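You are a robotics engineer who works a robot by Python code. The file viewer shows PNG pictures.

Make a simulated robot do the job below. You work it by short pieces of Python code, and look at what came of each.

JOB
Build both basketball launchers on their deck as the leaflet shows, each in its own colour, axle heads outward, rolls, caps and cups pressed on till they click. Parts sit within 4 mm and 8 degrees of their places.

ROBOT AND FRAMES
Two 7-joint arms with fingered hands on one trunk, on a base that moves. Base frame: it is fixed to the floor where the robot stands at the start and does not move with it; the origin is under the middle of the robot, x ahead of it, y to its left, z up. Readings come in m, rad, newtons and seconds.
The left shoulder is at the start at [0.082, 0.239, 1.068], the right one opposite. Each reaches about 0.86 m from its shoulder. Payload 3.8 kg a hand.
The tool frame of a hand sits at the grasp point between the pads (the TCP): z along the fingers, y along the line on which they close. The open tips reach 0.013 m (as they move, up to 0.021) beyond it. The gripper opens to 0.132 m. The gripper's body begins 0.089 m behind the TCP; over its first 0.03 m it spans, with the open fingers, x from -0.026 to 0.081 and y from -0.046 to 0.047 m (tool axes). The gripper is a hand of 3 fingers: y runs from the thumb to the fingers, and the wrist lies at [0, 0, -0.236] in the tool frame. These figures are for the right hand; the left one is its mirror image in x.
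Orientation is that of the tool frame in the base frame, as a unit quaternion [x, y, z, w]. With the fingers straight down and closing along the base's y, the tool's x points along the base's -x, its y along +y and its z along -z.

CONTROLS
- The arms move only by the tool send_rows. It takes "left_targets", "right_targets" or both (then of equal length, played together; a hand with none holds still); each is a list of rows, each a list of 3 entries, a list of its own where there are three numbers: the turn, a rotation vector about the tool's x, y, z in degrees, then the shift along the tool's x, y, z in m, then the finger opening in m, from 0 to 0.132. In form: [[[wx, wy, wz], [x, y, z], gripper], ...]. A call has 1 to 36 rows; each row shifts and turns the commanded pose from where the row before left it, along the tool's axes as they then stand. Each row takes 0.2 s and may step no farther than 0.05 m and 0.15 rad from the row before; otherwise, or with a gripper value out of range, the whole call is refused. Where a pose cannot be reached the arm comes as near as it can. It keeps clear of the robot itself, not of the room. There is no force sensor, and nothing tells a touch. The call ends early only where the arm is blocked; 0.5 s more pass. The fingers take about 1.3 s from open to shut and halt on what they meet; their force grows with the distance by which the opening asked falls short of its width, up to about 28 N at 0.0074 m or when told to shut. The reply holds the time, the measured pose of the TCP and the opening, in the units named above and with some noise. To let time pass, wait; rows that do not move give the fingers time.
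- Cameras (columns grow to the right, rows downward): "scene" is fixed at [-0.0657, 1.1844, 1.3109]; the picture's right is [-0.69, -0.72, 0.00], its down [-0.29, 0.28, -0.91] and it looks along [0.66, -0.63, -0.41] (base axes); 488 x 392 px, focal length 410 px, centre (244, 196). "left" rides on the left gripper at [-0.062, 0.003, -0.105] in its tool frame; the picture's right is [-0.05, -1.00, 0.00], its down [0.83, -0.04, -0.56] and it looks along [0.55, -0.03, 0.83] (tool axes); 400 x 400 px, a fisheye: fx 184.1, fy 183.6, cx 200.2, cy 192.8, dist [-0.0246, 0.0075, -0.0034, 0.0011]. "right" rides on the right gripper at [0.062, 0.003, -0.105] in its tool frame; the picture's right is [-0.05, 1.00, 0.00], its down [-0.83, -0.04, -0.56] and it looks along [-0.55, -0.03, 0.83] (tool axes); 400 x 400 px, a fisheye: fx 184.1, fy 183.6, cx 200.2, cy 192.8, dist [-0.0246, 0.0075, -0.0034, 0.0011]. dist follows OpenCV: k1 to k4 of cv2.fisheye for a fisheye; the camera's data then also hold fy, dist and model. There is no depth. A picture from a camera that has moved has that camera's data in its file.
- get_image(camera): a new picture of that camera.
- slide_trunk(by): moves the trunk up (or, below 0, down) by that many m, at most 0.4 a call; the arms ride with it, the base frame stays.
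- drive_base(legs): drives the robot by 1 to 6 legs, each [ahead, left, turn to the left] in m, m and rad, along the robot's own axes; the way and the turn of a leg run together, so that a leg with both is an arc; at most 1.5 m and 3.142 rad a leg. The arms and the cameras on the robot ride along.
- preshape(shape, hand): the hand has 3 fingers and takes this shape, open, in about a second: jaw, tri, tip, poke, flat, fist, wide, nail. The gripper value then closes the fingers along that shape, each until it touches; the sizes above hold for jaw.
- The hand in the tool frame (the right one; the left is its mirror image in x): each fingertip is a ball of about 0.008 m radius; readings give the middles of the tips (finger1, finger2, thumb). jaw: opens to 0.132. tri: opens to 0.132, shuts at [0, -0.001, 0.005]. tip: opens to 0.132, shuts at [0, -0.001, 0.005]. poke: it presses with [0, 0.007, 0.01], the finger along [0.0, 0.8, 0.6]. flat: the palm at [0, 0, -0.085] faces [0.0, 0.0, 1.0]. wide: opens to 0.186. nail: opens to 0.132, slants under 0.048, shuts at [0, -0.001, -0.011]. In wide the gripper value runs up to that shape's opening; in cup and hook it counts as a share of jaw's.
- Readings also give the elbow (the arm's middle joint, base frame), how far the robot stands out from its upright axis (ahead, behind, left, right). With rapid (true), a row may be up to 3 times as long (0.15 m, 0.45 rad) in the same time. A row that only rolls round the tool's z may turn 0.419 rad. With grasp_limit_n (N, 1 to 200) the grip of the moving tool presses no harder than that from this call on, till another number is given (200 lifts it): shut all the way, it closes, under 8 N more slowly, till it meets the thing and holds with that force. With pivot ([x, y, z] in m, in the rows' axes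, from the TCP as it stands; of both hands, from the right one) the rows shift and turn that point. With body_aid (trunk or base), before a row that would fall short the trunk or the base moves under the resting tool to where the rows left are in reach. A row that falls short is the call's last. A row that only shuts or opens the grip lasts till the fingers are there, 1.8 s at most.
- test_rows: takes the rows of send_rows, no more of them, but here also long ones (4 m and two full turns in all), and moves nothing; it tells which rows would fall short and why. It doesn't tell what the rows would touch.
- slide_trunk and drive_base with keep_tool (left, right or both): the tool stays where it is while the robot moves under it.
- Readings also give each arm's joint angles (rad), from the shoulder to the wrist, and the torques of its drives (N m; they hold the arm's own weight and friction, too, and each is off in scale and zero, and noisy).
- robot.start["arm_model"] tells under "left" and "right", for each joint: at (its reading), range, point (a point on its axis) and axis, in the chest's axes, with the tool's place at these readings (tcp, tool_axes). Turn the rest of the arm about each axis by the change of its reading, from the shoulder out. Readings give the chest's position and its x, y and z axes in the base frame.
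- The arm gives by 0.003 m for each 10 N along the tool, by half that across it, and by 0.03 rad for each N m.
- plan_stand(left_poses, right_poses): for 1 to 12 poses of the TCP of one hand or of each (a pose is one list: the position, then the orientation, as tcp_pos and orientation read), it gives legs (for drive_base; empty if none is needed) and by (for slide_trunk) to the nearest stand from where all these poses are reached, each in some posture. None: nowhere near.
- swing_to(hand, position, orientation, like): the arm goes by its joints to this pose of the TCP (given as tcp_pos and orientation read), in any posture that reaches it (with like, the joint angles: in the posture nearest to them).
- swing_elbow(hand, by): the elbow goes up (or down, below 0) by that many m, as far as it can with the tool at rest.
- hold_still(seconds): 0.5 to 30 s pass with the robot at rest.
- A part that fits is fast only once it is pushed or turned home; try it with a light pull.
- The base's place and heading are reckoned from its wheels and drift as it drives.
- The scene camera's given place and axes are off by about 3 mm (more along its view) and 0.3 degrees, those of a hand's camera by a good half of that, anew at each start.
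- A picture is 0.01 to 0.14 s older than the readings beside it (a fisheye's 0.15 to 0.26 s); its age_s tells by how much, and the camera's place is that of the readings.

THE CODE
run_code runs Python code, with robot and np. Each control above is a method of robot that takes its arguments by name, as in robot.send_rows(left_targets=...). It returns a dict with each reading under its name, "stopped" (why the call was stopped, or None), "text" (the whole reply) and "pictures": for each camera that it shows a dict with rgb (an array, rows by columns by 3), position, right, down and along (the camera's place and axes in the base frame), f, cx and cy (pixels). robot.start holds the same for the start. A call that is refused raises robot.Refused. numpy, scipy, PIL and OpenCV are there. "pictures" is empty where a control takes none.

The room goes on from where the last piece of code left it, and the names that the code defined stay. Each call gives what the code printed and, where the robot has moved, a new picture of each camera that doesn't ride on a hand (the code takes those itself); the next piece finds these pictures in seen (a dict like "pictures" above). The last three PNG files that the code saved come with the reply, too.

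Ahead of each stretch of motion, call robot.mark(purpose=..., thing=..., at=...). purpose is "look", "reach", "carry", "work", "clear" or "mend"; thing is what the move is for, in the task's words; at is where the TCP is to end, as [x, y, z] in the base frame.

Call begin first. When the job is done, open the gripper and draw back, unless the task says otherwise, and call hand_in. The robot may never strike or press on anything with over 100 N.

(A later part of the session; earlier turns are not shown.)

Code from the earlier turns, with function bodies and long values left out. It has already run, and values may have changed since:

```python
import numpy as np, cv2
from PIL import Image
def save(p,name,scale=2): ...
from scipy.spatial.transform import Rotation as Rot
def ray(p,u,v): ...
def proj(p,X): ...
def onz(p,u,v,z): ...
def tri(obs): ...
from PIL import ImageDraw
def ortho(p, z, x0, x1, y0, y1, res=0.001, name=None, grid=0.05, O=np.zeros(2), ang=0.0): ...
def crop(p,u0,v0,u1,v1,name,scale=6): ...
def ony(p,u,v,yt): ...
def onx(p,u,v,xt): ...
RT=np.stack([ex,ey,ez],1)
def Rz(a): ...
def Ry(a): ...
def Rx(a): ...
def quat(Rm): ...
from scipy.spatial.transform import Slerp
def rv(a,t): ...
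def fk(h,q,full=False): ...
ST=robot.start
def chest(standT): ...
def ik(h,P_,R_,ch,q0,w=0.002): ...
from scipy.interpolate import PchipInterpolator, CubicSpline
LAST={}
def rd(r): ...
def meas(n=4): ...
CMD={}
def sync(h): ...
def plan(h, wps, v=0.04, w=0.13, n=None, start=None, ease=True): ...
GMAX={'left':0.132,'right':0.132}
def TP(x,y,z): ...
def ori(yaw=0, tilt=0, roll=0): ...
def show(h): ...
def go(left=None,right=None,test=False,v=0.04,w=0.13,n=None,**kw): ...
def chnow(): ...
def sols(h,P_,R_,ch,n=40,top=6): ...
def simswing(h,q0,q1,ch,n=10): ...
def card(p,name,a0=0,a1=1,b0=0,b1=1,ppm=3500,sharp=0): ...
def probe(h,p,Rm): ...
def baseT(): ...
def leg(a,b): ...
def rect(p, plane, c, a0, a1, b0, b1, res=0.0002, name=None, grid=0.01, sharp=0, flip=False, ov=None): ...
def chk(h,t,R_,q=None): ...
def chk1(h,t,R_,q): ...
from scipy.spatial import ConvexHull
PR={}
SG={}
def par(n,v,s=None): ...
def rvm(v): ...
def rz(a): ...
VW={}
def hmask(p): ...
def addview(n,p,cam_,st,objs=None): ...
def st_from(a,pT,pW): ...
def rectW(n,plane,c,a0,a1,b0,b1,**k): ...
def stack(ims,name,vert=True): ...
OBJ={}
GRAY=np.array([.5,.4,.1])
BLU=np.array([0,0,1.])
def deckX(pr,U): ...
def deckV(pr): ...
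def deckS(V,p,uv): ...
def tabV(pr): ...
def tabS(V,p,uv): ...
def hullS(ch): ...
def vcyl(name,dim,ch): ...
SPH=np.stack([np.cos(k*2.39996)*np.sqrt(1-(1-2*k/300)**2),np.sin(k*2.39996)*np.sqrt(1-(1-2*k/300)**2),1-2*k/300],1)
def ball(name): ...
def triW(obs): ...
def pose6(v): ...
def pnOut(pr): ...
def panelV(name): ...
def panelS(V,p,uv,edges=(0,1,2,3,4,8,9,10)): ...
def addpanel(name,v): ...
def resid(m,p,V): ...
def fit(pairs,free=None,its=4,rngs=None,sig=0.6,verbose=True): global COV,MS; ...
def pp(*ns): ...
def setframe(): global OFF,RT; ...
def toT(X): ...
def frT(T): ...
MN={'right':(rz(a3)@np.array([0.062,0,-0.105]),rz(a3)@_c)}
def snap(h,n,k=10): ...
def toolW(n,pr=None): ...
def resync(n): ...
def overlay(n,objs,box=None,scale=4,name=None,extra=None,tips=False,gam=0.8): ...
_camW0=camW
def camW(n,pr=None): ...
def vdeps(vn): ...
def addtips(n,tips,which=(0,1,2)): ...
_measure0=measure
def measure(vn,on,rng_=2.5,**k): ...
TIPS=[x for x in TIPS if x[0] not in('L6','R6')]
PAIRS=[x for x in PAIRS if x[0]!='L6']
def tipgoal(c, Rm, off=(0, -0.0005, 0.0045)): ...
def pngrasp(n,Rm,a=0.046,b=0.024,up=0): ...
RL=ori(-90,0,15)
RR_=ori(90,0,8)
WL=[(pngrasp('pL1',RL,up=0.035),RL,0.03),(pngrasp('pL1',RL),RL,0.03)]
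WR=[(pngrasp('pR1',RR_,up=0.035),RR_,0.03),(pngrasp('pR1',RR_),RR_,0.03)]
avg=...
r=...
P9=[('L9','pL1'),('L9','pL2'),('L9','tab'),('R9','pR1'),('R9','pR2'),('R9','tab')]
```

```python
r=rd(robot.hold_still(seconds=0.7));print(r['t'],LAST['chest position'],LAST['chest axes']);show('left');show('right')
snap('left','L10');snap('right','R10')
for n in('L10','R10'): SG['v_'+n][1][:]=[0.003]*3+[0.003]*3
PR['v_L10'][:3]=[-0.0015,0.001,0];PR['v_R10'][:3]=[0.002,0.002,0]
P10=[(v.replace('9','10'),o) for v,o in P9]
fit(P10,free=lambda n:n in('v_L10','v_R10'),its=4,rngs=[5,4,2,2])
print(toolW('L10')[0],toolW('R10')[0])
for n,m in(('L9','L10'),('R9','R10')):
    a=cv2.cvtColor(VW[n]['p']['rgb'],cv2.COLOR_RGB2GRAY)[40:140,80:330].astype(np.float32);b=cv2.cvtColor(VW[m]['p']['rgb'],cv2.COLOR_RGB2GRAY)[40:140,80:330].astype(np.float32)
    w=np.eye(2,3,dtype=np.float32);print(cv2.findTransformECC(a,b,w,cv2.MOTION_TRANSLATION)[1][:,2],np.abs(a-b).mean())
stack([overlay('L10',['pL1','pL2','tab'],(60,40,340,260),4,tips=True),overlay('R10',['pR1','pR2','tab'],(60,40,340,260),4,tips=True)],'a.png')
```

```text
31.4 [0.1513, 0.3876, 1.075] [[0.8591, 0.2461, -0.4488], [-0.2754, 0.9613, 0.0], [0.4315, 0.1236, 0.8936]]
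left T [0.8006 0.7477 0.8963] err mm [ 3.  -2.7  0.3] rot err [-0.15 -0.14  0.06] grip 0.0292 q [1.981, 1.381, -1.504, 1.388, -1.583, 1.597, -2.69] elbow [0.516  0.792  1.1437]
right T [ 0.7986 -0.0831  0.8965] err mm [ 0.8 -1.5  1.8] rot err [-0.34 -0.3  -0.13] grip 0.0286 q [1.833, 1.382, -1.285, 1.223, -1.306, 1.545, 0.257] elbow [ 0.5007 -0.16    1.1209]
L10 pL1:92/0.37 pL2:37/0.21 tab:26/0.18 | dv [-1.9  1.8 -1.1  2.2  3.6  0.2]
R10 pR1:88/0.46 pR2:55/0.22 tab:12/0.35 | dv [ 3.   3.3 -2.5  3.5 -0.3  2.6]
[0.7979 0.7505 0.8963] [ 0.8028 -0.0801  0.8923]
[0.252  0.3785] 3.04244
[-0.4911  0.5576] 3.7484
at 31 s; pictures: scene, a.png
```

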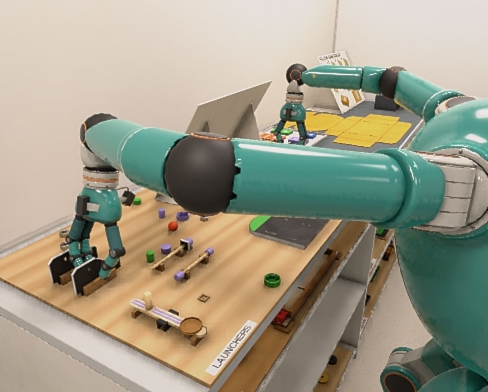

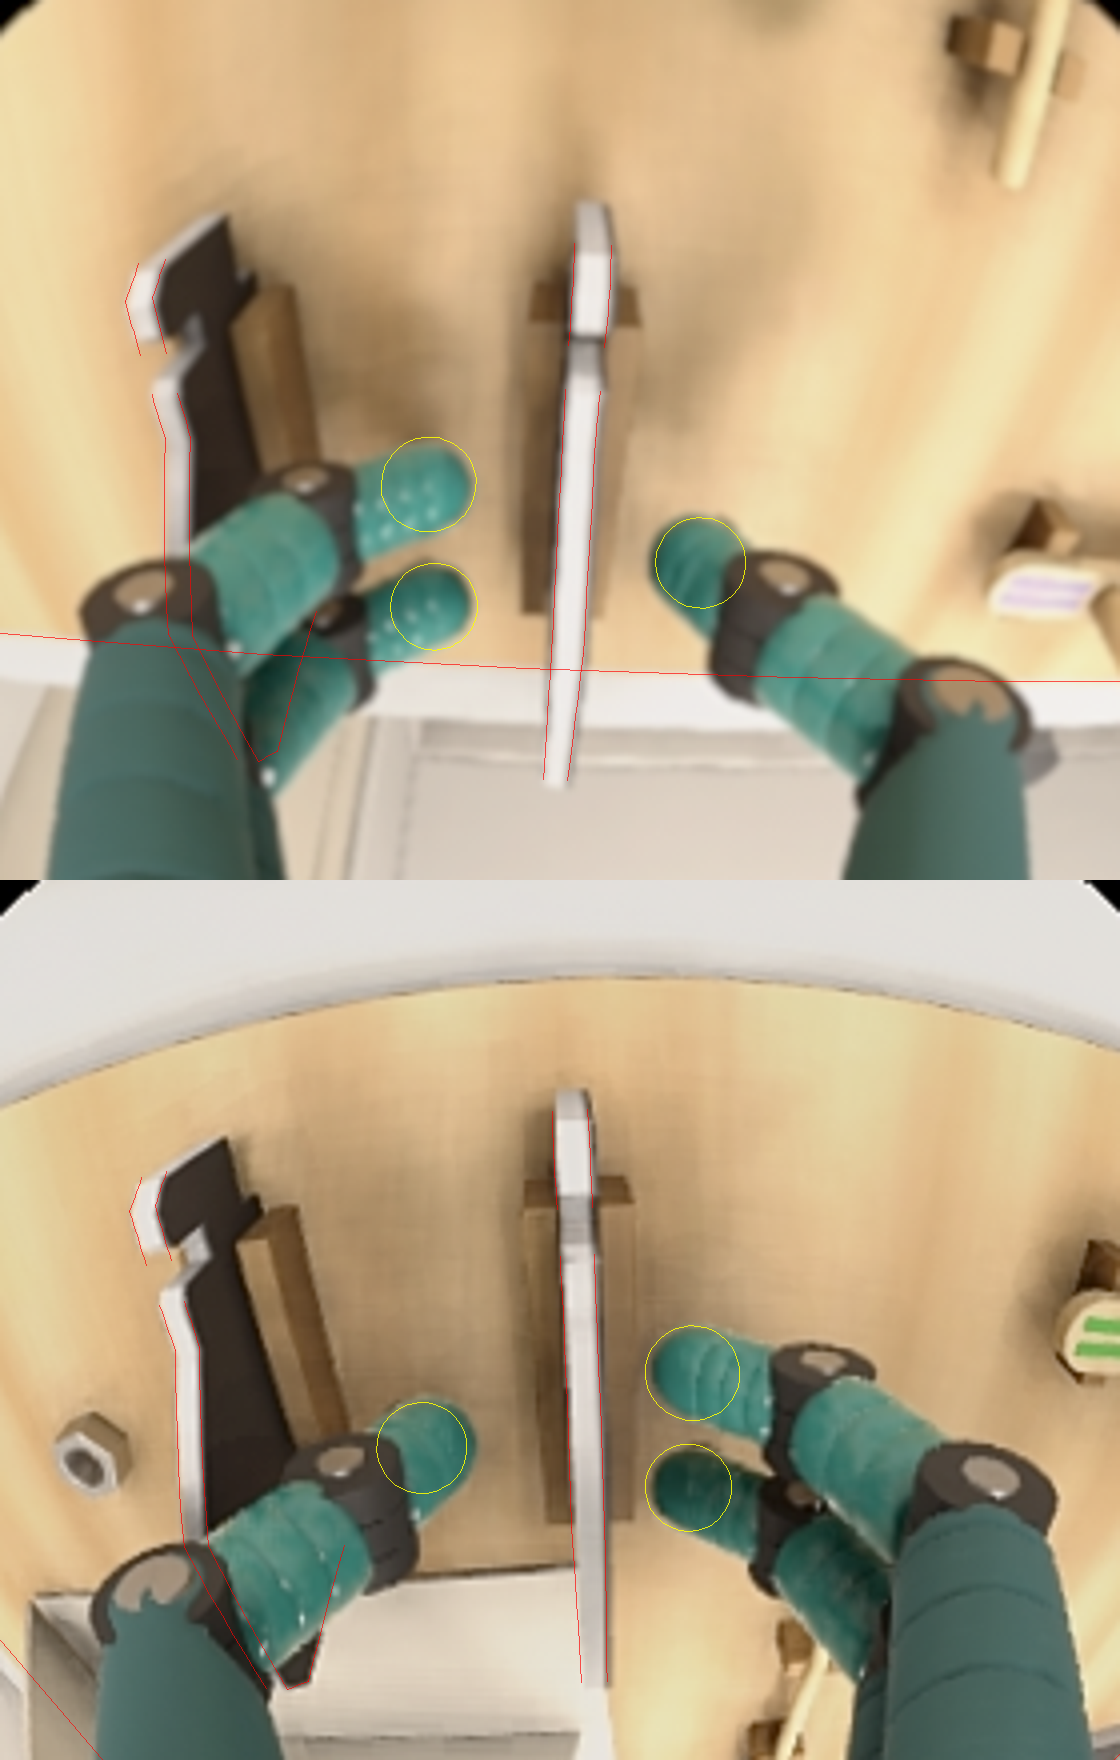

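```python
for n in('L2','L3','L4','R6','R7','R8','L9','R9'): SG['v_'+n][1][:]=[0.0025]*3+[0.003]*3
for n in('L5','R5','L1','R1'): SG['v_'+n][1][:]=[0.0012]*3+[0.002]*3
for n in('L10','R10'): SG['v_'+n][1][:]=[0.0007]*3+[0.0015]*3
for h in('left','right'): SG['b_'+h][1][:]=0.0003
TIPS+=addtips('L10',VW['L10']['p']['tips'])+addtips('R10',VW['R10']['p']['tips'])
PAIRS+=P10
fit(PAIRS+TIPS,its=4,rngs=[2.5,2,2,1.5]);pp('st2','zt','zd','pn','pL1','pL2','pR1','pR2','m_left','m_right','b_left','b_right','tipg')
setframe()
for n,o in(('L10','pL1'),('R10','pR1')):
    tp,Rm=toolW(n);c,Q=pose6(PR[o]);print(n,tp,'tips mid in panel',Q.T@(tp+Rm@[0,-.0005,.0045]-c),'y axis',Q.T@Rm[:,1])
```

```text
S0 deck:47/0.06 tab:43/0.18 ball1:36/0.12 capG:22/0.26 capP:24/0.19 rollG:26/0.26 rollP:25/0.21 cupG:24/0.20 cupP:22/0.17 pL1:43/0.23 | dv [-0. -0. -0.  0.  0. -0.]
L0 deck:57/0.10 cupG:22/0.28 tip0_L0:17/0.12 tip2_L0:18/0.53 | dv [-0.   0.2  0.6  0.7 -0.1  0. ]
R0 deck:28/0.09 tab:52/0.10 ball1:21/0.13 tip0_R0:17/0.12 tip2_R0:18/0.15 | dv [ 0.1 -0.1 -0.5  0.3  0.6 -0.3]
L1 deck:132/0.13 tab:45/0.17 ball1:39/0.15 capP:22/0.23 rollG:24/0.29 cupG:22/0.33 cupP:22/0.28 | dv [0.  0.5 1.2 0.3 0.8 1.8]
R1 deck:47/0.09 tab:59/0.06 cupP:22/0.16 rollP:24/0.15 pR1:35/0.30 | dv [ 0.3 -0.  -0.1 -0.7 -0.1 -0.6]
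L2 deck:101/0.14 tab:128/0.16 ball1:27/0.15 ball2:36/0.13 capG:22/0.33 rollP:22/0.21 cupP:22/0.24 | dv [-1.1  0.4  1.1  1.7 -0.7  0.3]
L3 tab:76/0.18 ball2:36/0.14 capG:22/0.20 | dv [-1.3  0.3  1.3 -0.6  0.8 -0.9]
L4 tab:75/0.18 ball2:39/0.17 capG:22/0.20 rollP:24/0.19 cupP:22/0.39 pL1:21/0.39 pL2:26/0.41 | dv [ 0.9 -3.   1.6  0.5 -0.3 -1.3]
L5 tab:85/0.22 capG:22/0.31 capP:22/0.21 rollG:24/0.24 rollP:24/0.17 cupG:16/0.46 cupP:22/0.22 pL1:46/0.21 pL2:48/0.12 | dv [ 0.1 -1.7 -1.4  0.2 -1.2  0.2]
R5 deck:160/0.09 tab:73/0.12 ball1:37/0.14 capG:22/0.18 rollP:24/0.20 cupG:22/0.17 cupP:22/0.22 | dv [-0.3 -1.4 -0.2 -0.1 -0.7 -0.3]
L8 tab:43/0.19 rollG:14/0.19 pL1:66/0.18 pL2:72/0.18 tip0_L8:17/0.20 tip1_L8:18/0.16 tip2_L8:15/0.14 | dv [ 1.4  0.3  0.4  0.5 -0.8  0. ]
R6 tab:27/0.08 | dv [-0.2  1.2 -0.9  0.5  0.4  0.3]
R7 deck:51/0.08 tab:30/0.09 pR1:40/0.08 pR2:45/0.08 | dv [ 0.7 -1.1 -0.6  2.7  2.6 -0.3]
R8 tab:52/0.12 pR1:74/0.19 pR2:67/0.06 tip0_R8:15/0.15 tip1_R8:17/0.18 tip2_R8:18/0.32 | dv [-3.7 -3.5  1.5 -2.8  2.2 -0.5]
L10 pL1:93/0.22 pL2:37/0.16 tab:26/0.20 tip0_L10:19/0.19 tip1_L10:20/0.16 tip2_L10:16/0.10 | dv [-0.9  0.7  0.2  0.6  1.3  0.2]
R10 pR1:88/0.26 pR2:53/0.09 tab:13/0.10 tip0_R10:13/0.07 tip1_R10:16/0.14 tip2_R10:19/0.21 | dv [ 0.1  0.4 -0.8 -0.3 -0.9  0.3]
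st2 [290.8  -3.3  -7.1] +- [1.6 0.9 1.3]
zt [859.8] +- [0.7]
zd [869.] +- [0.7]
pn [101.   47.3  39.9   8.2  48.6  73.1  28.6  81.5  88.5  15.   97.3  23.5   4.5] +- [0.6 1.1 1.4 1.3 0.7 0.6 1.1 2.  2.  2.  0.8 1.3 0.1]
pL1 [  797.1   796.7   867.7    -1.1     0.2 -1573. ] +- [0.9 0.9 1.3 8.  2.9 3.5]
pL2 [  859.    796.5   868.9     0.7     0.2 -1571.5] +- [0.9 0.9 1.3 7.4 2.9 3.7]
pR1 [  795.7   -34.6   869.5    -7.     -0.3 -1572.5] +- [0.9 0.9 1.4 7.2 2.9 3.3]
pR2 [  857.4   -34.9   870.3    -1.7     0.2 -1573.8] +- [1.1 0.9 1.5 8.6 2.9 5.1]
m_left [-0.2  0.8 -0.6  0.8  3.1  0.9] +- [0.3 0.3 0.6 1.9 2.  1.2]
m_right [-0.2 -0.3 -0.3 -2.   1.8  0.9] +- [0.3 0.3 0.6 1.9 2.1 1.3]
b_left [0.  0.1 0.2] +- [0.3 0.3 0.3]
b_right [-0.  -0.1 -0.2] +- [0.3 0.3 0.3]
tipg [7.2 0.3 8.3 0.4] +- [0.1 0.3 0.1 0.4]
L10 [0.7981 0.7496 0.8963] tips mid in panel [0.0459 0.0006 0.0242] y axis [-0.0041  1.      0.003 ]
R10 [ 0.7997 -0.0809  0.8949] tips mid in panel [0.0456 0.0045 0.0209] y axis [ 0.0017 -0.9999 -0.0136]
at 31 s; pictures: none, as the robot has not moved
```

```python
def plan(h,wps,v=0.04,w=0.13,n=None,start=None,ease=True):
    p0,R0_,g0=start or CMD[h]
    Ps=[p0];Rs=[R0_];Gs=[g0];sl=[]
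    for wp in wps:
        p,r_,g=wp[:3];sl.append(wp[3] if len(wp)>3 else v)
        Ps.append(Ps[-1] if p is None else np.array(p,float));Rs.append(Rs[-1] if r_ is None else r_);Gs.append(Gs[-1] if g is None else g)
    Ps=np.array(Ps);RR=Rot.from_matrix(np.array(Rs))
    seg=[max(np.linalg.norm(Ps[i+1]-Ps[i])/sl[i],(RR[i].inv()*RR[i+1]).magnitude()/w,abs(Gs[i+1]-Gs[i])/0.02,0.05) for i in range(len(Ps)-1)]
    s=np.r_[0,np.cumsum(seg)];Q=Ps@RT
    fp=PchipInterpolator(s,Q) if len(s)>2 else (lambda t:Q[0]+np.outer(t/s[-1],Q[1]-Q[0]))
    fr_=Slerp(s,RR)
    N=n or max(1,int(np.ceil(s[-1]+(1.5 if ease and s[-1]>2 else 0))))
    while True:
        wt=np.ones(N)
        if ease and N>=4: wt[0]=0.5;wt[-2]=0.7;wt[-1]=0.3
        t=np.clip(np.cumsum(wt)/wt.sum()*s[-1],0,s[-1])
        PP=fp(t)@RT.T;RM=fr_(t).as_matrix();GG=np.interp(t,s,Gs)
        rows=[];pp_,rr=p0,R0_;ok=True
        for p,r_,g in zip(PP,RM,GG):
            d=rr.T@(p-pp_);a=Rot.from_matrix(rr.T@r_).as_rotvec()
            if np.linalg.norm(d)>0.0495 or np.linalg.norm(a)>0.149: ok=False
            rows.append([np.degrees(a).tolist(),d.tolist(),float(np.clip(g,0,GMAX[h]))]);pp_,rr=p,r_
        if ok: break
        N+=1
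    return rows,[Ps[-1],Rs[-1],Gs[-1]]
TQ=[]
def go(left=None,right=None,test=False,v=0.04,w=0.13,n=None,rest=2,grip=None,quiet=False,**kw):
    # grip: dict hand->opening, done after the path in a row of its own
    W={k:x for k,x in (('left',left),('right',right)) if x}
    pl={h:plan(h,x,v,w,n) for h,x in W.items()}
    for _ in range(3):
        if not W: break
        N=max(len(x[0]) for x in pl.values())
        pl={h:plan(h,x,v,w,N) for h,x in W.items()}
    N=max([len(x[0]) for x in pl.values()]+[0])
    for h in (grip or {}):
        if h not in pl: pl[h]=([[[0,0,0],[0,0,0],float(CMD[h][2])] for _ in range(N)],list(CMD[h]))
    for h,(rows,end) in pl.items():
        if grip:
            end[2]=grip.get(h,end[2]);rows.append([[0,0,0],[0,0,0],float(end[2])])
        rows+=[[[0,0,0],[0,0,0],float(end[2])] for _ in range(rest)]
    N=len(next(iter(pl.values()))[0])
    if test:
        r=robot.test_rows(**{h+'_targets':x[0][:36] for h,x in pl.items()});print(N,'rows:',[l for l in r['text'].split('\n') if 'fingertips' not in l]);return 'every row' in r['text']
    for i in range(0,N,36):
        r=rd(robot.send_rows(**{h+'_targets':x[0][i:i+36] for h,x in pl.items()},**kw))
        if r['stopped']: break
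    for h in pl: CMD[h]=pl[h][1]
    extra=r['text'].split('chest axes')[-1].split('\n')[1:]
    if r['stopped'] or extra: print('STOP',r['stopped'],extra)
    if not quiet:
        for h in pl: show(h)
    if r['stopped']:
        for h in pl:
            g=CMD[h][2];sync(h);CMD[h][2]=g
    return r
def show(h):
    p=np.array(LAST[h+'_tcp_pos']);Rm=Rot.from_quat(LAST[h+'_orientation']).as_matrix()
    print(h,'t',LAST['t'],'at',np.round(toT(p)*1000,1),'err',np.round((toT(p)-toT(CMD[h][0]))*1000,1),'rot',np.round(np.degrees(RT.T@Rot.from_matrix(Rm@CMD[h][1].T).as_rotvec()),2),'grip',LAST[h+'_grip_width'],'\n    q',LAST[h+'_joint angles'],'tq',LAST[h+'_joint torques'],'\n    tips',np.round(np.array(LAST[h+'_fingertips'])*1000,1).tolist())
RL=ori(-90,0,15);RR_=ori(90,0,8)
resync('L10');resync('R10')
robot.mark(purpose='reach',thing='side panels',at=pngrasp('pL1',RL).tolist())
go(left=[(pngrasp('pL1',RL),RL,None)],right=[(pngrasp('pR1',RR_),RR_,None)],n=2,grip={'left':0,'right':0},grasp_limit_n=20)
snap('left','L11');snap('right','R11')
P11=[(v.replace('9','11'),o) for v,o in P9]
fit([x for x in P11 if x[1] not in('pL1','pR1')],free=lambda n:n in('v_L11','v_R11'),its=4,rngs=[4,3,2,2])
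stack([overlay('L11',['pL1','pL2','tab'],(60,40,340,260),4,tips=True),overlay('R11',['pR1','pR2','tab'],(60,40,340,260),4,tips=True)],'a.png')
```

```text
resync left [798.1 749.6 896.3] d [ 1.1 -1.8  0.2] [-0.12 -0.11  0.03]
resync right [799.7 -80.9 894.9] d [ 1.5 -0.4  0.2] [-0.33 -0.38 -0.08]
left t 34.0 at [797.5 748.2 895.4] err [-0.1 -1.4 -0.6] rot [0.12 0.06 0.16] grip 0.0015 
    q [1.984, 1.379, -1.506, 1.391, -1.588, 1.604, -2.684] tq [14.32, 4.13, 5.95, -1.34, -0.08, 0.12, -0.01] 
    tips [[-11.3, 7.0, 5.0], [12.5, 6.6, 5.2], [-0.1, -9.2, 2.9]]
right t 34.0 at [794.5 -82.3 898.4] err [-0.7 -1.   0.4] rot [-0.09  0.32 -0.01] grip 0.0002 
    q [1.834, 1.393, -1.283, 1.232, -1.297, 1.56, 0.258] tq [14.05, 5.45, 4.95, -0.3, 0.18, 0.08, -0.08] 
    tips [[11.9, 9.3, 5.8], [-12.1, 9.3, 4.3], [-0.1, -6.9, 4.0]]
L11 pL2:49/0.16 tab:27/0.14 | dv [-0.2  0.5  0.4  0.6  0.1  0.6]
R11 pR2:64/0.09 tab:14/0.14 | dv [-0.2  0.4 -0.5 -0.5 -0.7  0.2]
at 34 s; pictures: scene, a.png
```

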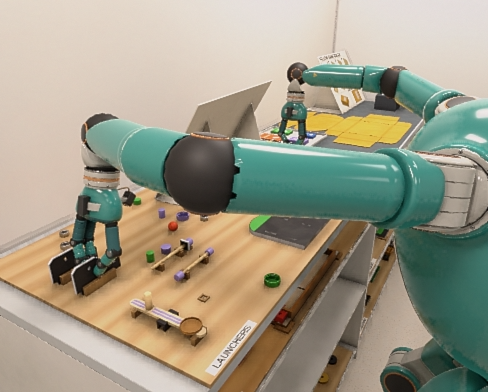

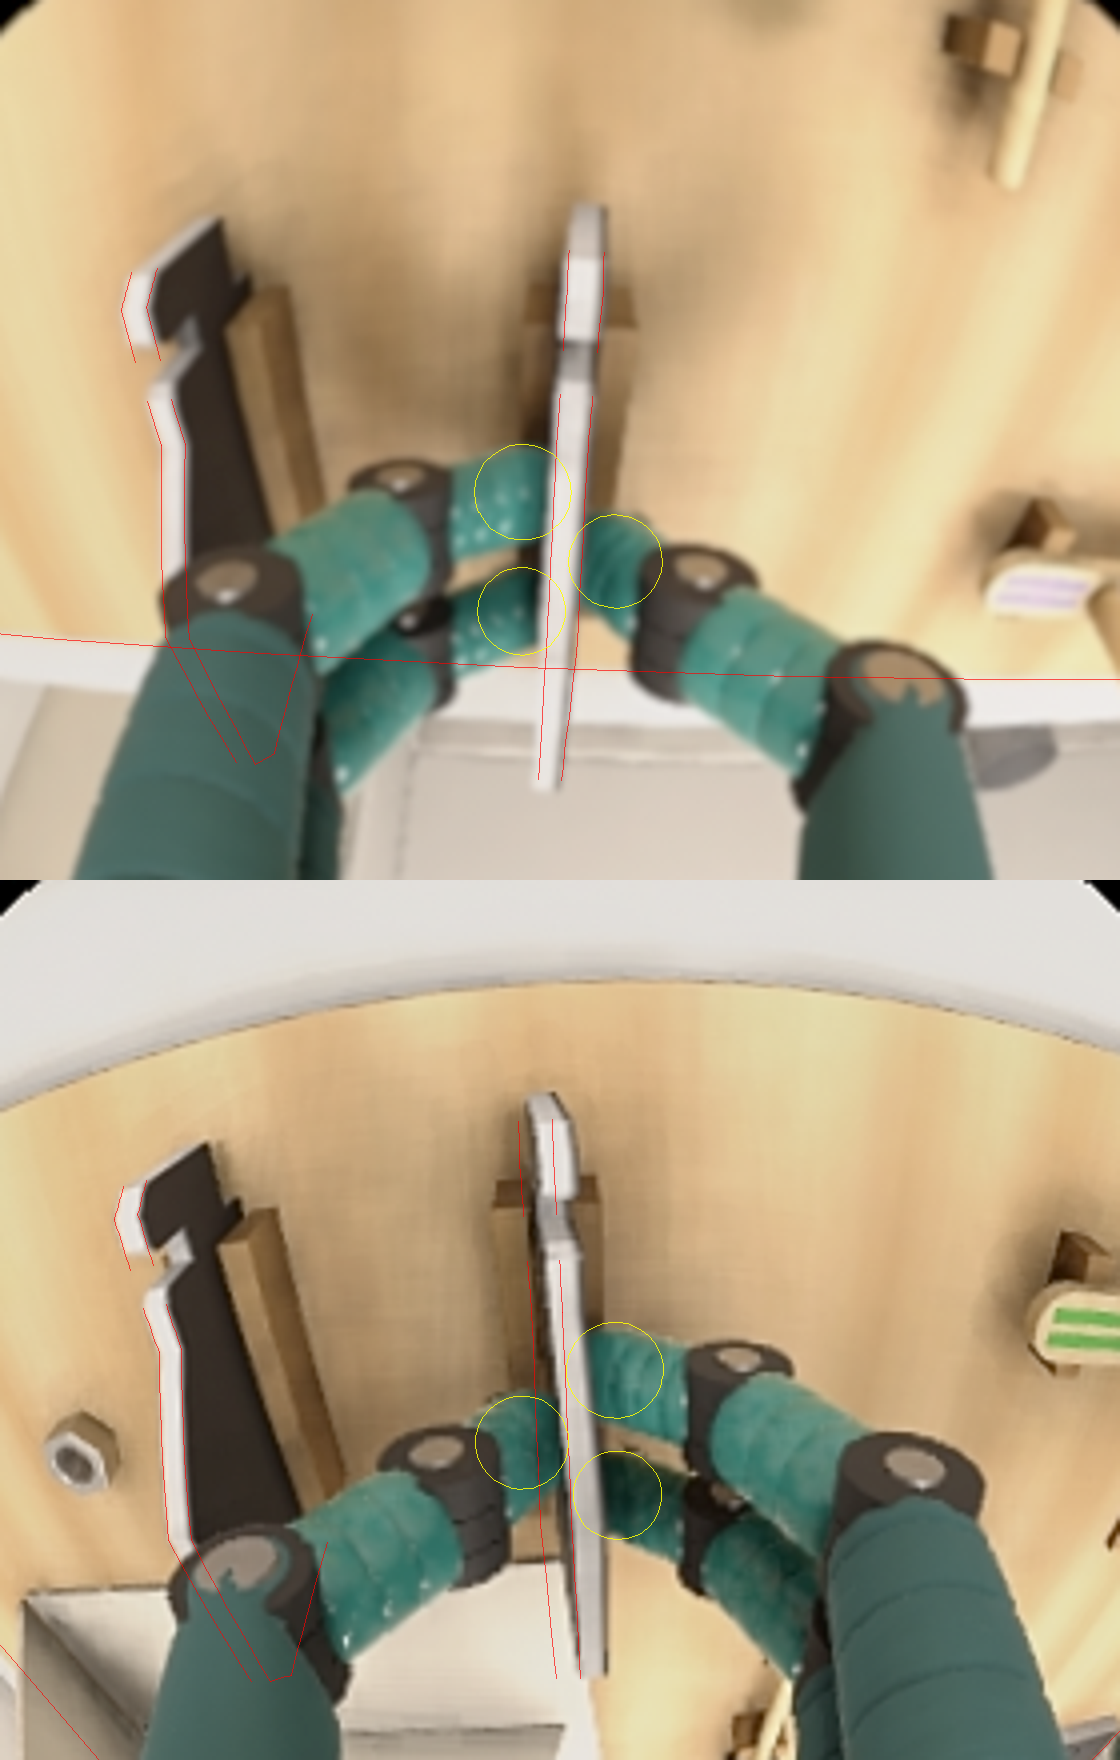

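```python
def panelS(V,p,uv,edges=(0,1,2,3,4,8,9,10)):
    n=len(V)//4;c=p['position'];out=[];nrm=V[0]-V[n];nrm/=np.linalg.norm(nrm);rims={}
    for e in range(n):
        e2=(e+1)%n;m=(V[e]+V[e2])/2;no=m-V[2*n+e];no/=np.linalg.norm(no);vd=c-m;vd/=np.linalg.norm(vd)
        rim=rims[e]=vd@no
        if e not in edges: continue
        for s,o in((1,0),(-1,n)):
            fv=s*(vd@nrm)
            if fv>0.06 and (rim>0.35 or rim<-0.05): out.append((o+e,o+e2,2*n+o+e,GRAY))
            elif fv<=0.06 and rim>0.2: out.append((o+e,o+e2,(n-o)+e,-BLU))
    if abs(vd@nrm)<0.5:
        out+=[(5,n+5,4,-GRAY),(8,n+8,9,-GRAY)]
        if rims[10]>0.1: out.append((11,n+11,10,-BLU))
    return out
for n in('pL1','pL2','pR1','pR2'): OBJ[n]=(OBJ[n][0],OBJ[n][1],panelS)
PR['pn'][7:9]=[0.080,0.0875]
PAIRS+=[x for x in P11 if x[1] not in('pL1','pR1')]
fit(PAIRS+TIPS,its=3,rngs=[2.5,2,1.5],verbose=False);pp('st2','zt','zd','pn','pL1','pL2','pR1','pR2');setframe()
HB={}
def hold(name,view,c,Q,sig):
    tp,Rm=toolW(view);HB[name]=Rm.T@Q;par(name,np.r_[Rm.T@(c-tp),0,0,0],sig)
def heldW(name,view,pr=None):
    pr=pr or PR;tp,Rm=toolW(view,pr);return tp+Rm@pr[name][:3],Rm@HB[name]@rvm(pr[name][3:])
def panelU(pr):
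    o,t=pnOut(pr);n=len(o)
    d=np.roll(o,-1,0)-o;nn=np.stack([-d[:,1],d[:,0]],1);nn/=np.linalg.norm(nn,axis=1)[:,None]
    mid=(o+np.roll(o,-1,0))/2-0.002*nn
    return np.vstack([np.c_[q[:,0],np.full(n,s*t/2),q[:,1]] for q,s in((o,1),(o,-1),(mid,1),(mid,-1))])
GP=np.array([0.046,0,0.024])
def heldobj(name,view,U,S_,deps,org):
    def V(pr):
        c,Q=heldW(name,view,pr);return (U(pr)-org)@Q.T+c
    OBJ[name+'@'+view]=([name]+deps+vdeps(view)[2:],V,S_);return name+'@'+view
for nm,v,o in(('hL','L11','pL1'),('hR','R11','pR1')):
    c,Q=pose6(PR[o]);hold(nm,v,c+Q@GP,Q,[0.0007,0.003,0.0007,0.1,0.004,0.03])
PR['hR'][1]=0.0012;PR['hR'][3]=0.06
fit([('L11',heldobj('hL','L11',panelU,panelS,['pn'],GP)),('R11',heldobj('hR','R11',panelU,panelS,['pn'],GP))],free=lambda n:n in('hL','hR'),its=4,rngs=[4,3,2,1.5]);pp('hL','hR')
resync('L11');resync('R11')
def place(name,c,Q):
    # tool pose (base) that puts the held thing's origin at c with axes Q (deck frame)
    Rm=Q@(HB[name]@rvm(PR[name][3:])).T;return frT(np.asarray(c,float)-Rm@PR[name][:3]),RT@Rm
SX=0.5335 # first guess of the tall end's x in the deck
RL0=RT@Rz(90)@RT.T@RL;RR0=RT@Rz(90)@RT.T@RR_
pl,pr_=toT(CMD['left'][0]),toT(CMD['right'][0])
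WL=[(frT(pl+[0,0,0.03]),None,None,0.02),(frT(pl+[-0.03,-0.03,0.07]),RT@Rz(10)@RT.T@RL,None),(tipgoal([SX+0.055,0.39,0.955],RL0),RL0,None),(tipgoal([SX+0.046,0.359,0.869+0.024+0.026],RL0),RL0,None,0.025)]
WR=[(frT(pr_+[0,0,0.03]),None,None,0.02),(frT(pr_+[-0.03,0.0,0.07]),RT@Rz(10)@RT.T@RR_,None),(tipgoal([SX+0.055,0.125,0.955],RR0),RR0,None),(tipgoal([SX+0.046,0.1465,0.869+0.024+0.026],RR0),RR0,None,0.025)]
if go(left=WL,right=WR,test=True):
    robot.mark(purpose='carry',thing='side panels',at=WL[-1][0].tolist())
    go(left=WL,right=WR)
    snap('left','L12');snap('right','R12')
    overlay('L12',['deck',heldobj('hL','L12',panelU,panelS,['pn'],GP),heldobj('hR','R12',panelU,panelS,['pn'],GP)],(0,0,400,310),4,'a.png')
    overlay('R12',['deck','hL@L12','hR@R12'],(0,0,400,310),4,'b.png')
```

```text
st2 [291.   -3.4  -6.8] +- [1.5 0.8 1.2]
zt [859.8] +- [0.6]
zd [869.] +- [0.7]
pn [100.6  47.5  40.1   8.2  48.9  72.9  28.7  81.7  90.3  15.   97.1  24.2   4.5] +- [0.4 0.8 1.3 1.3 0.6 0.5 0.8 0.5 0.4 2.  0.7 1.  0.1]
pL1 [  797.1   796.7   867.5    -0.9     0.1 -1573.4] +- [0.9 0.7 1.  7.2 2.9 3.5]
pL2 [  859.    796.5   868.7    -0.4     0.6 -1572. ] +- [0.9 0.8 1.  7.  2.8 3.5]
pR1 [  795.6   -34.5   869.6    -7.     -0.3 -1572.5] +- [0.8 0.7 1.1 7.1 2.9 3.3]
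pR2 [  857.1   -35.    870.3    -1.1    -0.2 -1573.2] +- [0.9 0.8 1.3 8.2 2.9 4.7]
L11 hL@L11:64/0.24 | dv [-0.1  0.4  0.3  0.4  0.   0.5]
R11 hR@R11:64/0.40 | dv [-0.1  0.2 -0.4 -0.3 -0.4  0.1]
hL [  0.5   0.2   5.  -39.2  -0.    0.8] +- [ 0.2  0.2  0.6 11.8  3.9  4.8]
hR [-0.4  1.3  5.  93.7  0.5  2.6] +- [ 0.3  0.4  0.7 24.6  3.9  7.8]
resync left [797.2 749.1 896.2] d [-0.3 -0.7  0.1] [0.2  0.05 0.13]
resync right [794.8 -81.5 898.2] d [-0.3 -0.5  0.2] [-0.09  0.27  0.02]
20 rows: ['every row is in reach']
left t 38.1 at [581.5 358.9 923.3] err [ 0.8 -0.6 -0. ] rot [-0.25  0.13 -0.16] grip 0.0016 
    q [2.262, 0.918, -1.504, 1.953, -1.021, 1.438, -0.112] tq [15.07, 3.4, 6.15, -1.42, 0.23, -0.05, -0.02] 
    tips [[-11.3, 7.0, 5.0], [12.5, 6.6, 5.2], [-0.1, -9.2, 2.9]]
right t 38.1 at [577.7 146.  925.5] err [-2.4 -0.   2. ] rot [0.19 0.21 0.4 ] grip 0.0002 
    q [1.939, 1.309, -1.15, 2.218, -1.19, 1.641, -0.208] tq [11.8, 3.89, 5.26, -1.24, 0.21, 0.03, -0.13] 
    tips [[11.9, 9.3, 5.8], [-12.1, 9.3, 4.3], [-0.1, -6.9, 4.0]]
at 38 s; pictures: scene, a.png, b.png
```

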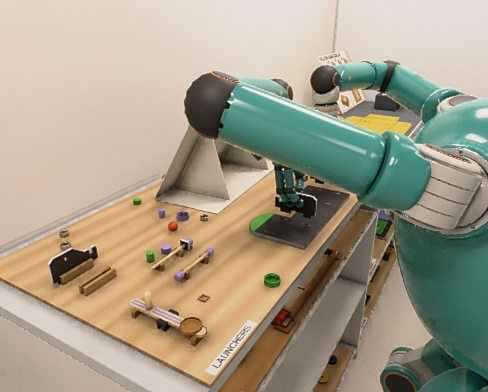

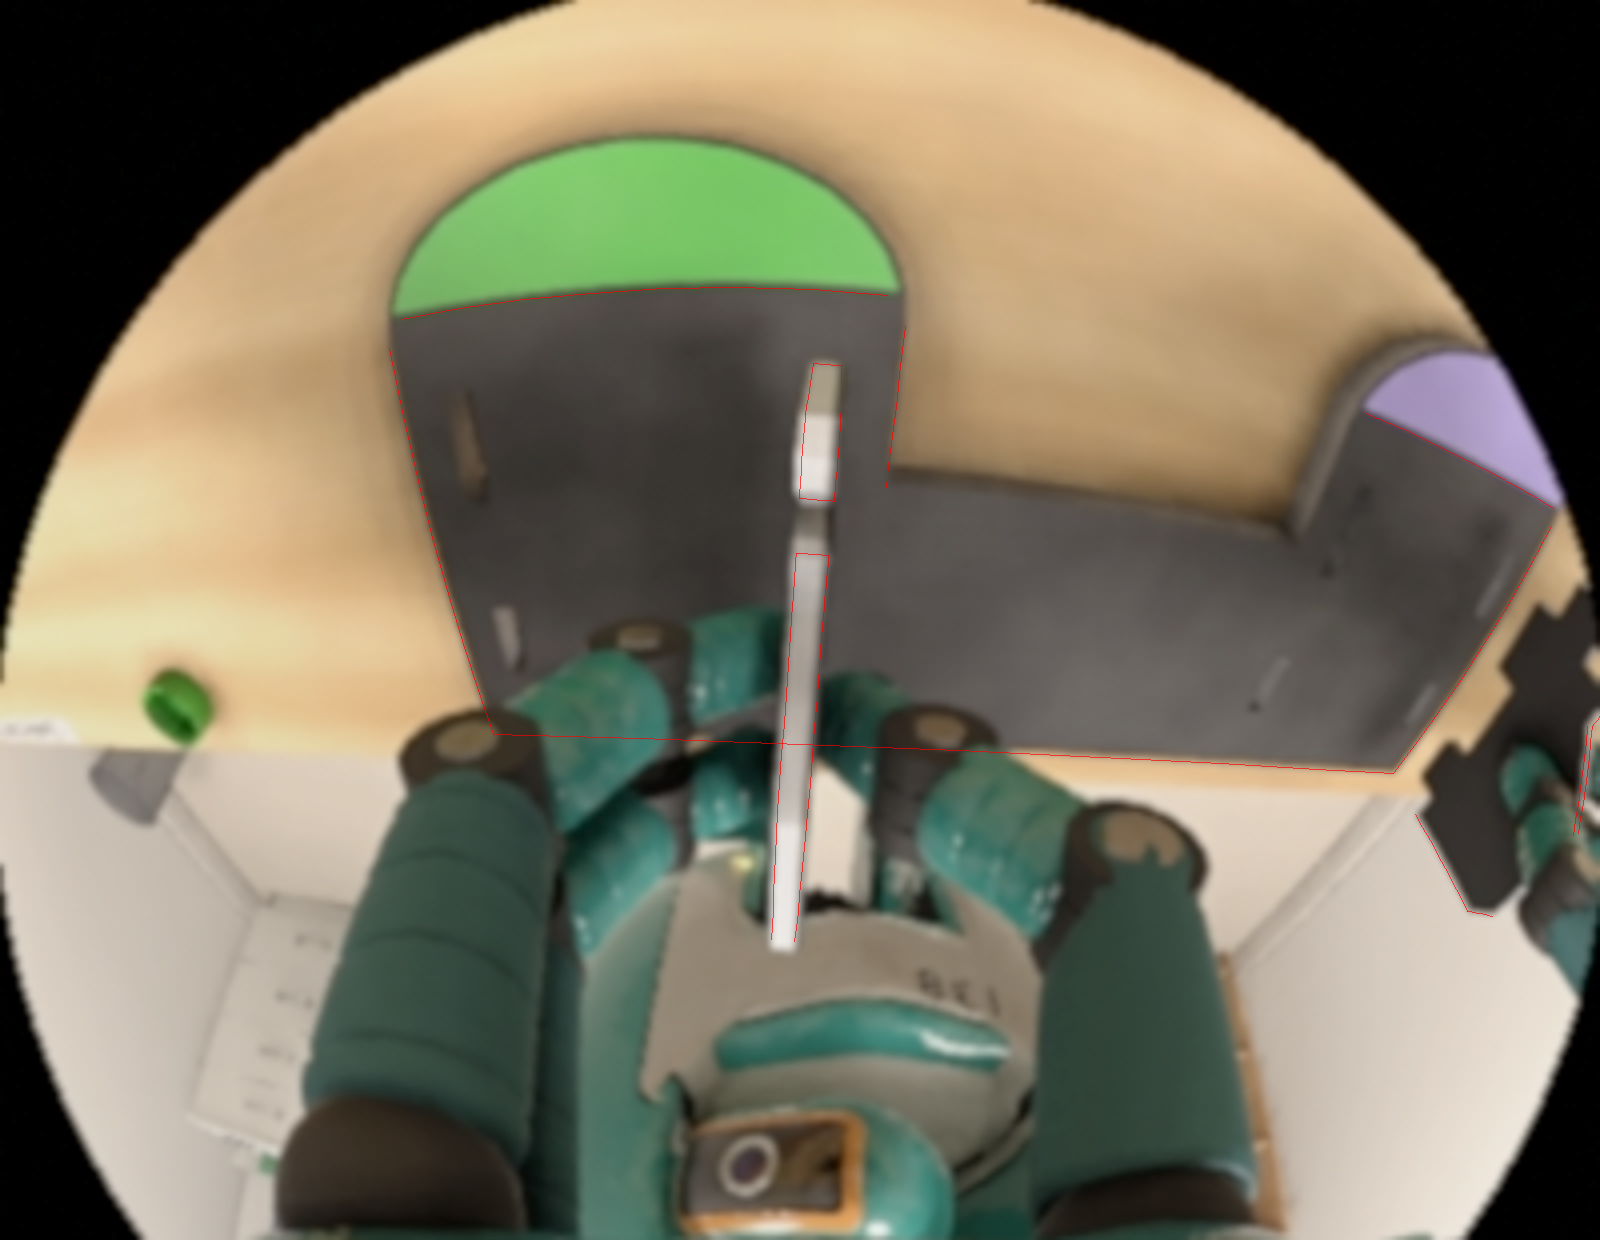

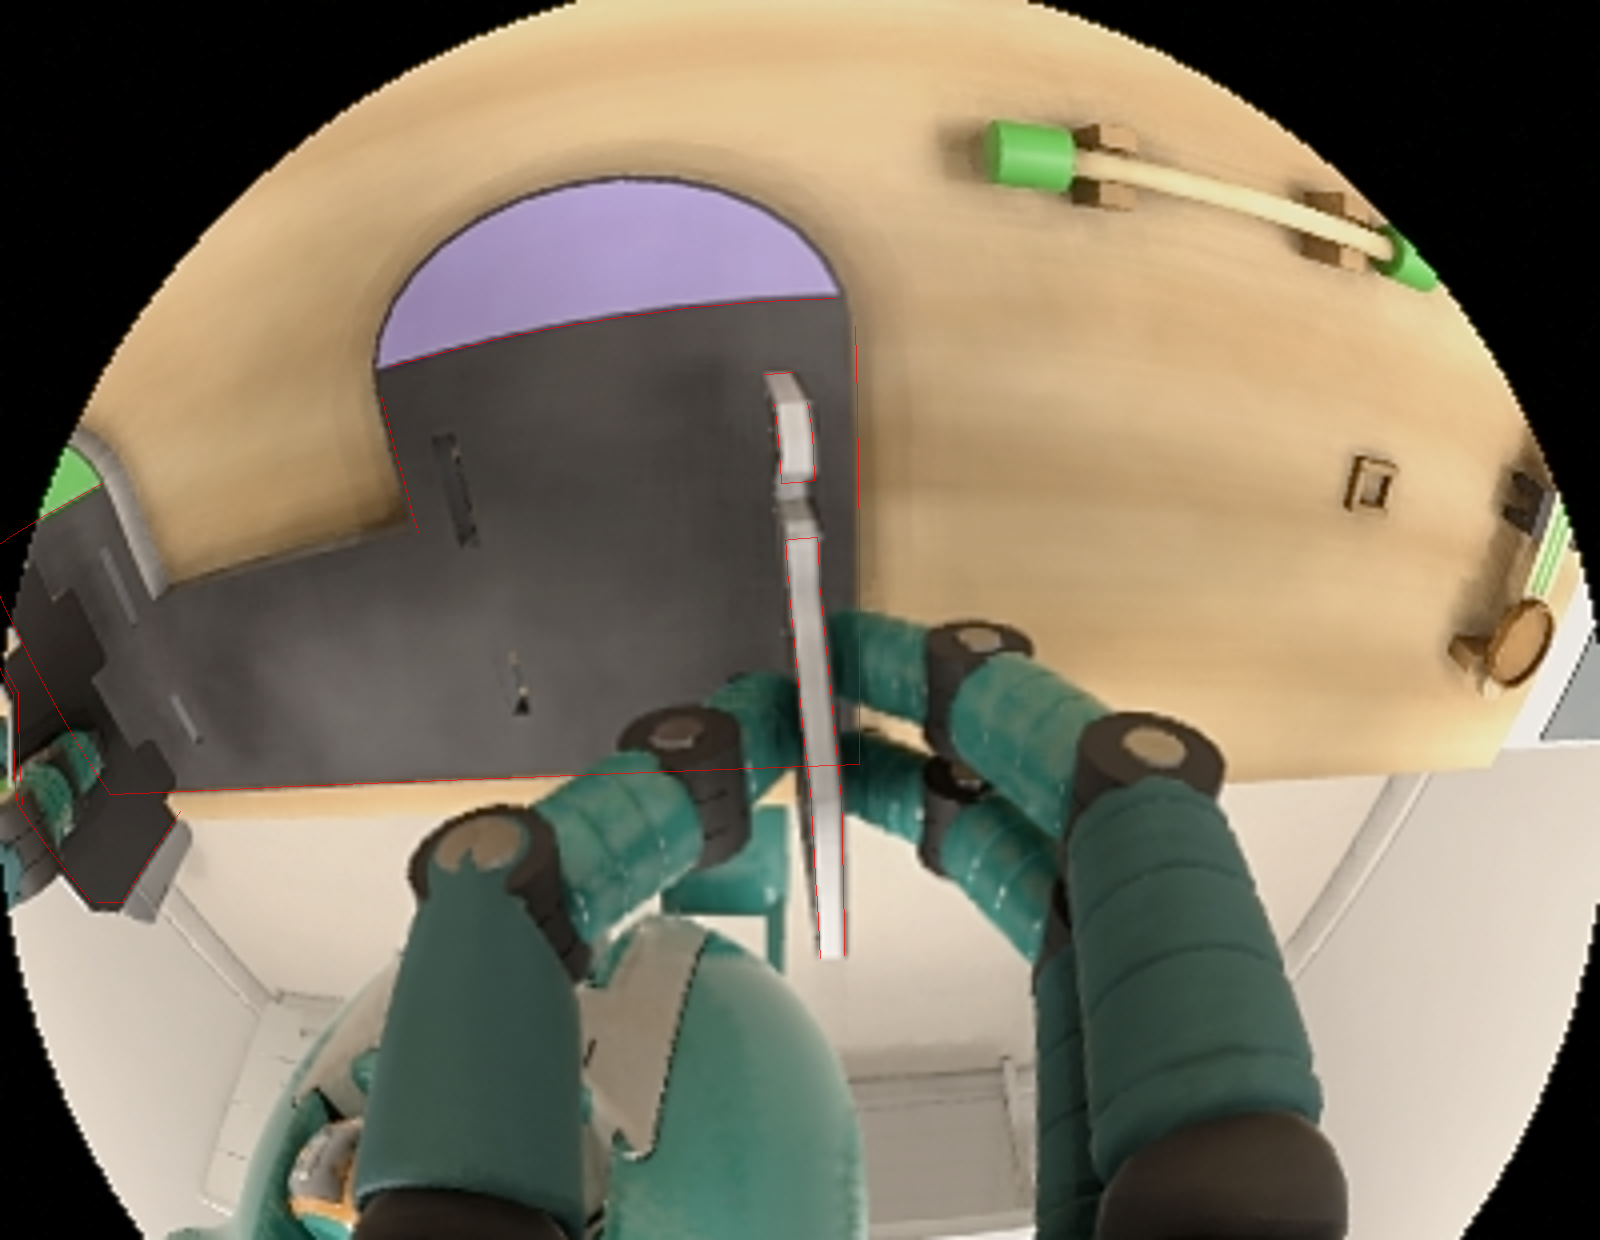

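```python
P12=[('L12','deck'),('R12','deck'),('L12','hL@L12'),('R12','hR@R12'),('L12','hR@R12'),('R12','hL@L12'),('L12','cupG')]
fit(P12,free=lambda n:n in('hL','hR','v_L12','v_R12'),its=3,rngs=[3,2,1.5])
PAIRS+=P12
fit(PAIRS+TIPS,its=2,rngs=[2,1.5],verbose=False);pp('st2','zt','zd','dk','pn','hL','hR','m_left','m_right','v_L12','v_R12');setframe()
def rectP(n,c,U,Vv,a0,a1,b0,b1,res=0.0001,grid=0.005,gam=0.5,sharp=0,ov=None):
    p=camW(n);A=np.arange(a0,a1,res);B=np.arange(b1,b0,-res);BB,AA=np.meshgrid(B,A,indexing='ij')
    uv=proj(p,np.asarray(c)+AA[...,None]*np.asarray(U)+BB[...,None]*np.asarray(Vv)).astype(np.float32)
    src=p['rgb'].astype(np.float32)
    if sharp: src=src+sharp*(src-cv2.GaussianBlur(src,(0,0),1.0))
    img=np.clip(cv2.remap(src,uv[...,0],uv[...,1],cv2.INTER_CUBIC),0,255);im=Image.fromarray((255*(img/255)**gam).astype(np.uint8));d=ImageDraw.Draw(im,'RGBA')
    for g in np.arange(np.ceil(b0/grid)*grid,b1,grid):
        r_=(b1-g)/res;d.line([(0,r_),(im.width,r_)],fill=(0,120,255,50));d.text((2,r_),f'{g*1000:.0f}',fill=(0,0,255,255))
    for g in np.arange(np.ceil(a0/grid)*grid,a1,grid):
        x=(g-a0)/res;d.line([(x,0),(x,im.height)],fill=(0,120,255,50));d.text((x+2,2),f'{g*1000:.0f}',fill=(0,0,255,255))
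    for pl in ov or []: d.line([((a-a0)/res,(b1-b)/res) for a,b in pl],fill=(255,0,0,160))
    return im
ims=[]
for nm,v,vo in(('hL','L12','R12'),('hR','R12','L12')):
    c,Q=heldW(nm,v);o=c-Q@GP;print(nm,o,np.degrees(Rot.from_matrix(Q).as_rotvec()))
    s=np.sign((camW(vo)['position']-o)@Q[:,1])
    ims.append(rectP(vo,o+s*0.002*Q[:,1],Q[:,0],Q[:,2],-0.01,0.11,-0.018,0.055,ov=[pnOut(PR)[0]]))
stack(ims,'a.png')
X_,Y_,Z_=np.eye(3);zd=PR['zd'][0]
stack([rectP(v,[0,0,zd],X_,Y_,0.53,0.64,y-0.009,y+0.009) for v,y in(('R5',0.359),('R5',0.4335),('R12',0.359),('L12',0.4335),('R12',0.221),('L12',0.221),('L12',0.1465),('R1',0.1465))],'b.png')
```

```text
L12 deck:156/0.07 hL@L12:66/0.25 hR@R12:12/0.14 cupG:24/0.32 | dv [-1.  -0.2 -0.1  0.2  0.4 -0.1]
R12 deck:95/0.13 hR@R12:58/0.35 hL@L12:16/0.12 | dv [-0.6 -0.7 -1.1 -1.8 -0.3 -1.4]
st2 [291.5  -4.1  -6.7] +- [1.2 0.6 0.9]
zt [859.8] +- [0.5]
zd [869.1] +- [0.6]
dk [157.   53.1  79.6 121.6 151. ] +- [ 0.3  0.2  0.3  0.3 10. ]
pn [100.6  48.1  40.7   8.4  48.9  73.   29.2  81.9  90.4  15.   97.1  24.7   4.4] +- [0.3 0.6 1.  1.  0.6 0.4 0.6 0.4 0.3 2.  0.7 0.9 0. ]
hL [  0.8   0.4   4.5 -60.1   0.7  12.3] +- [ 0.4  0.3  0.6 10.4  3.8  4.6]
hR [-0.4  1.7  4.9 53.   0.3  7.8] +- [ 0.4  0.4  0.6 18.8  3.8  5.9]
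m_left [-0.2  0.8 -0.4  0.7  3.3  0.5] +- [0.3 0.2 0.5 1.8 1.9 1. ]
m_right [-0.1 -0.3  0.1 -2.4  1.8  1.3] +- [0.3 0.2 0.5 1.8 2.1 1.1]
v_L12 [-0.4 -0.   0.1  0.3  0.2  0. ] +- [0.4 0.4 0.4 1.1 1.3 1.1]
v_R12 [-0.1 -0.2 -0.8 -1.  -0.3 -1.1] +- [0.4 0.5 0.4 1.4 1.4 1.3]
hL [0.532  0.3582 0.895 ] [-3.704   0.0073  0.2085]
hR [0.5298 0.1448 0.896 ] [3.0203 0.2726 0.6005]
at 38 s; pictures: a.png, b.png
```

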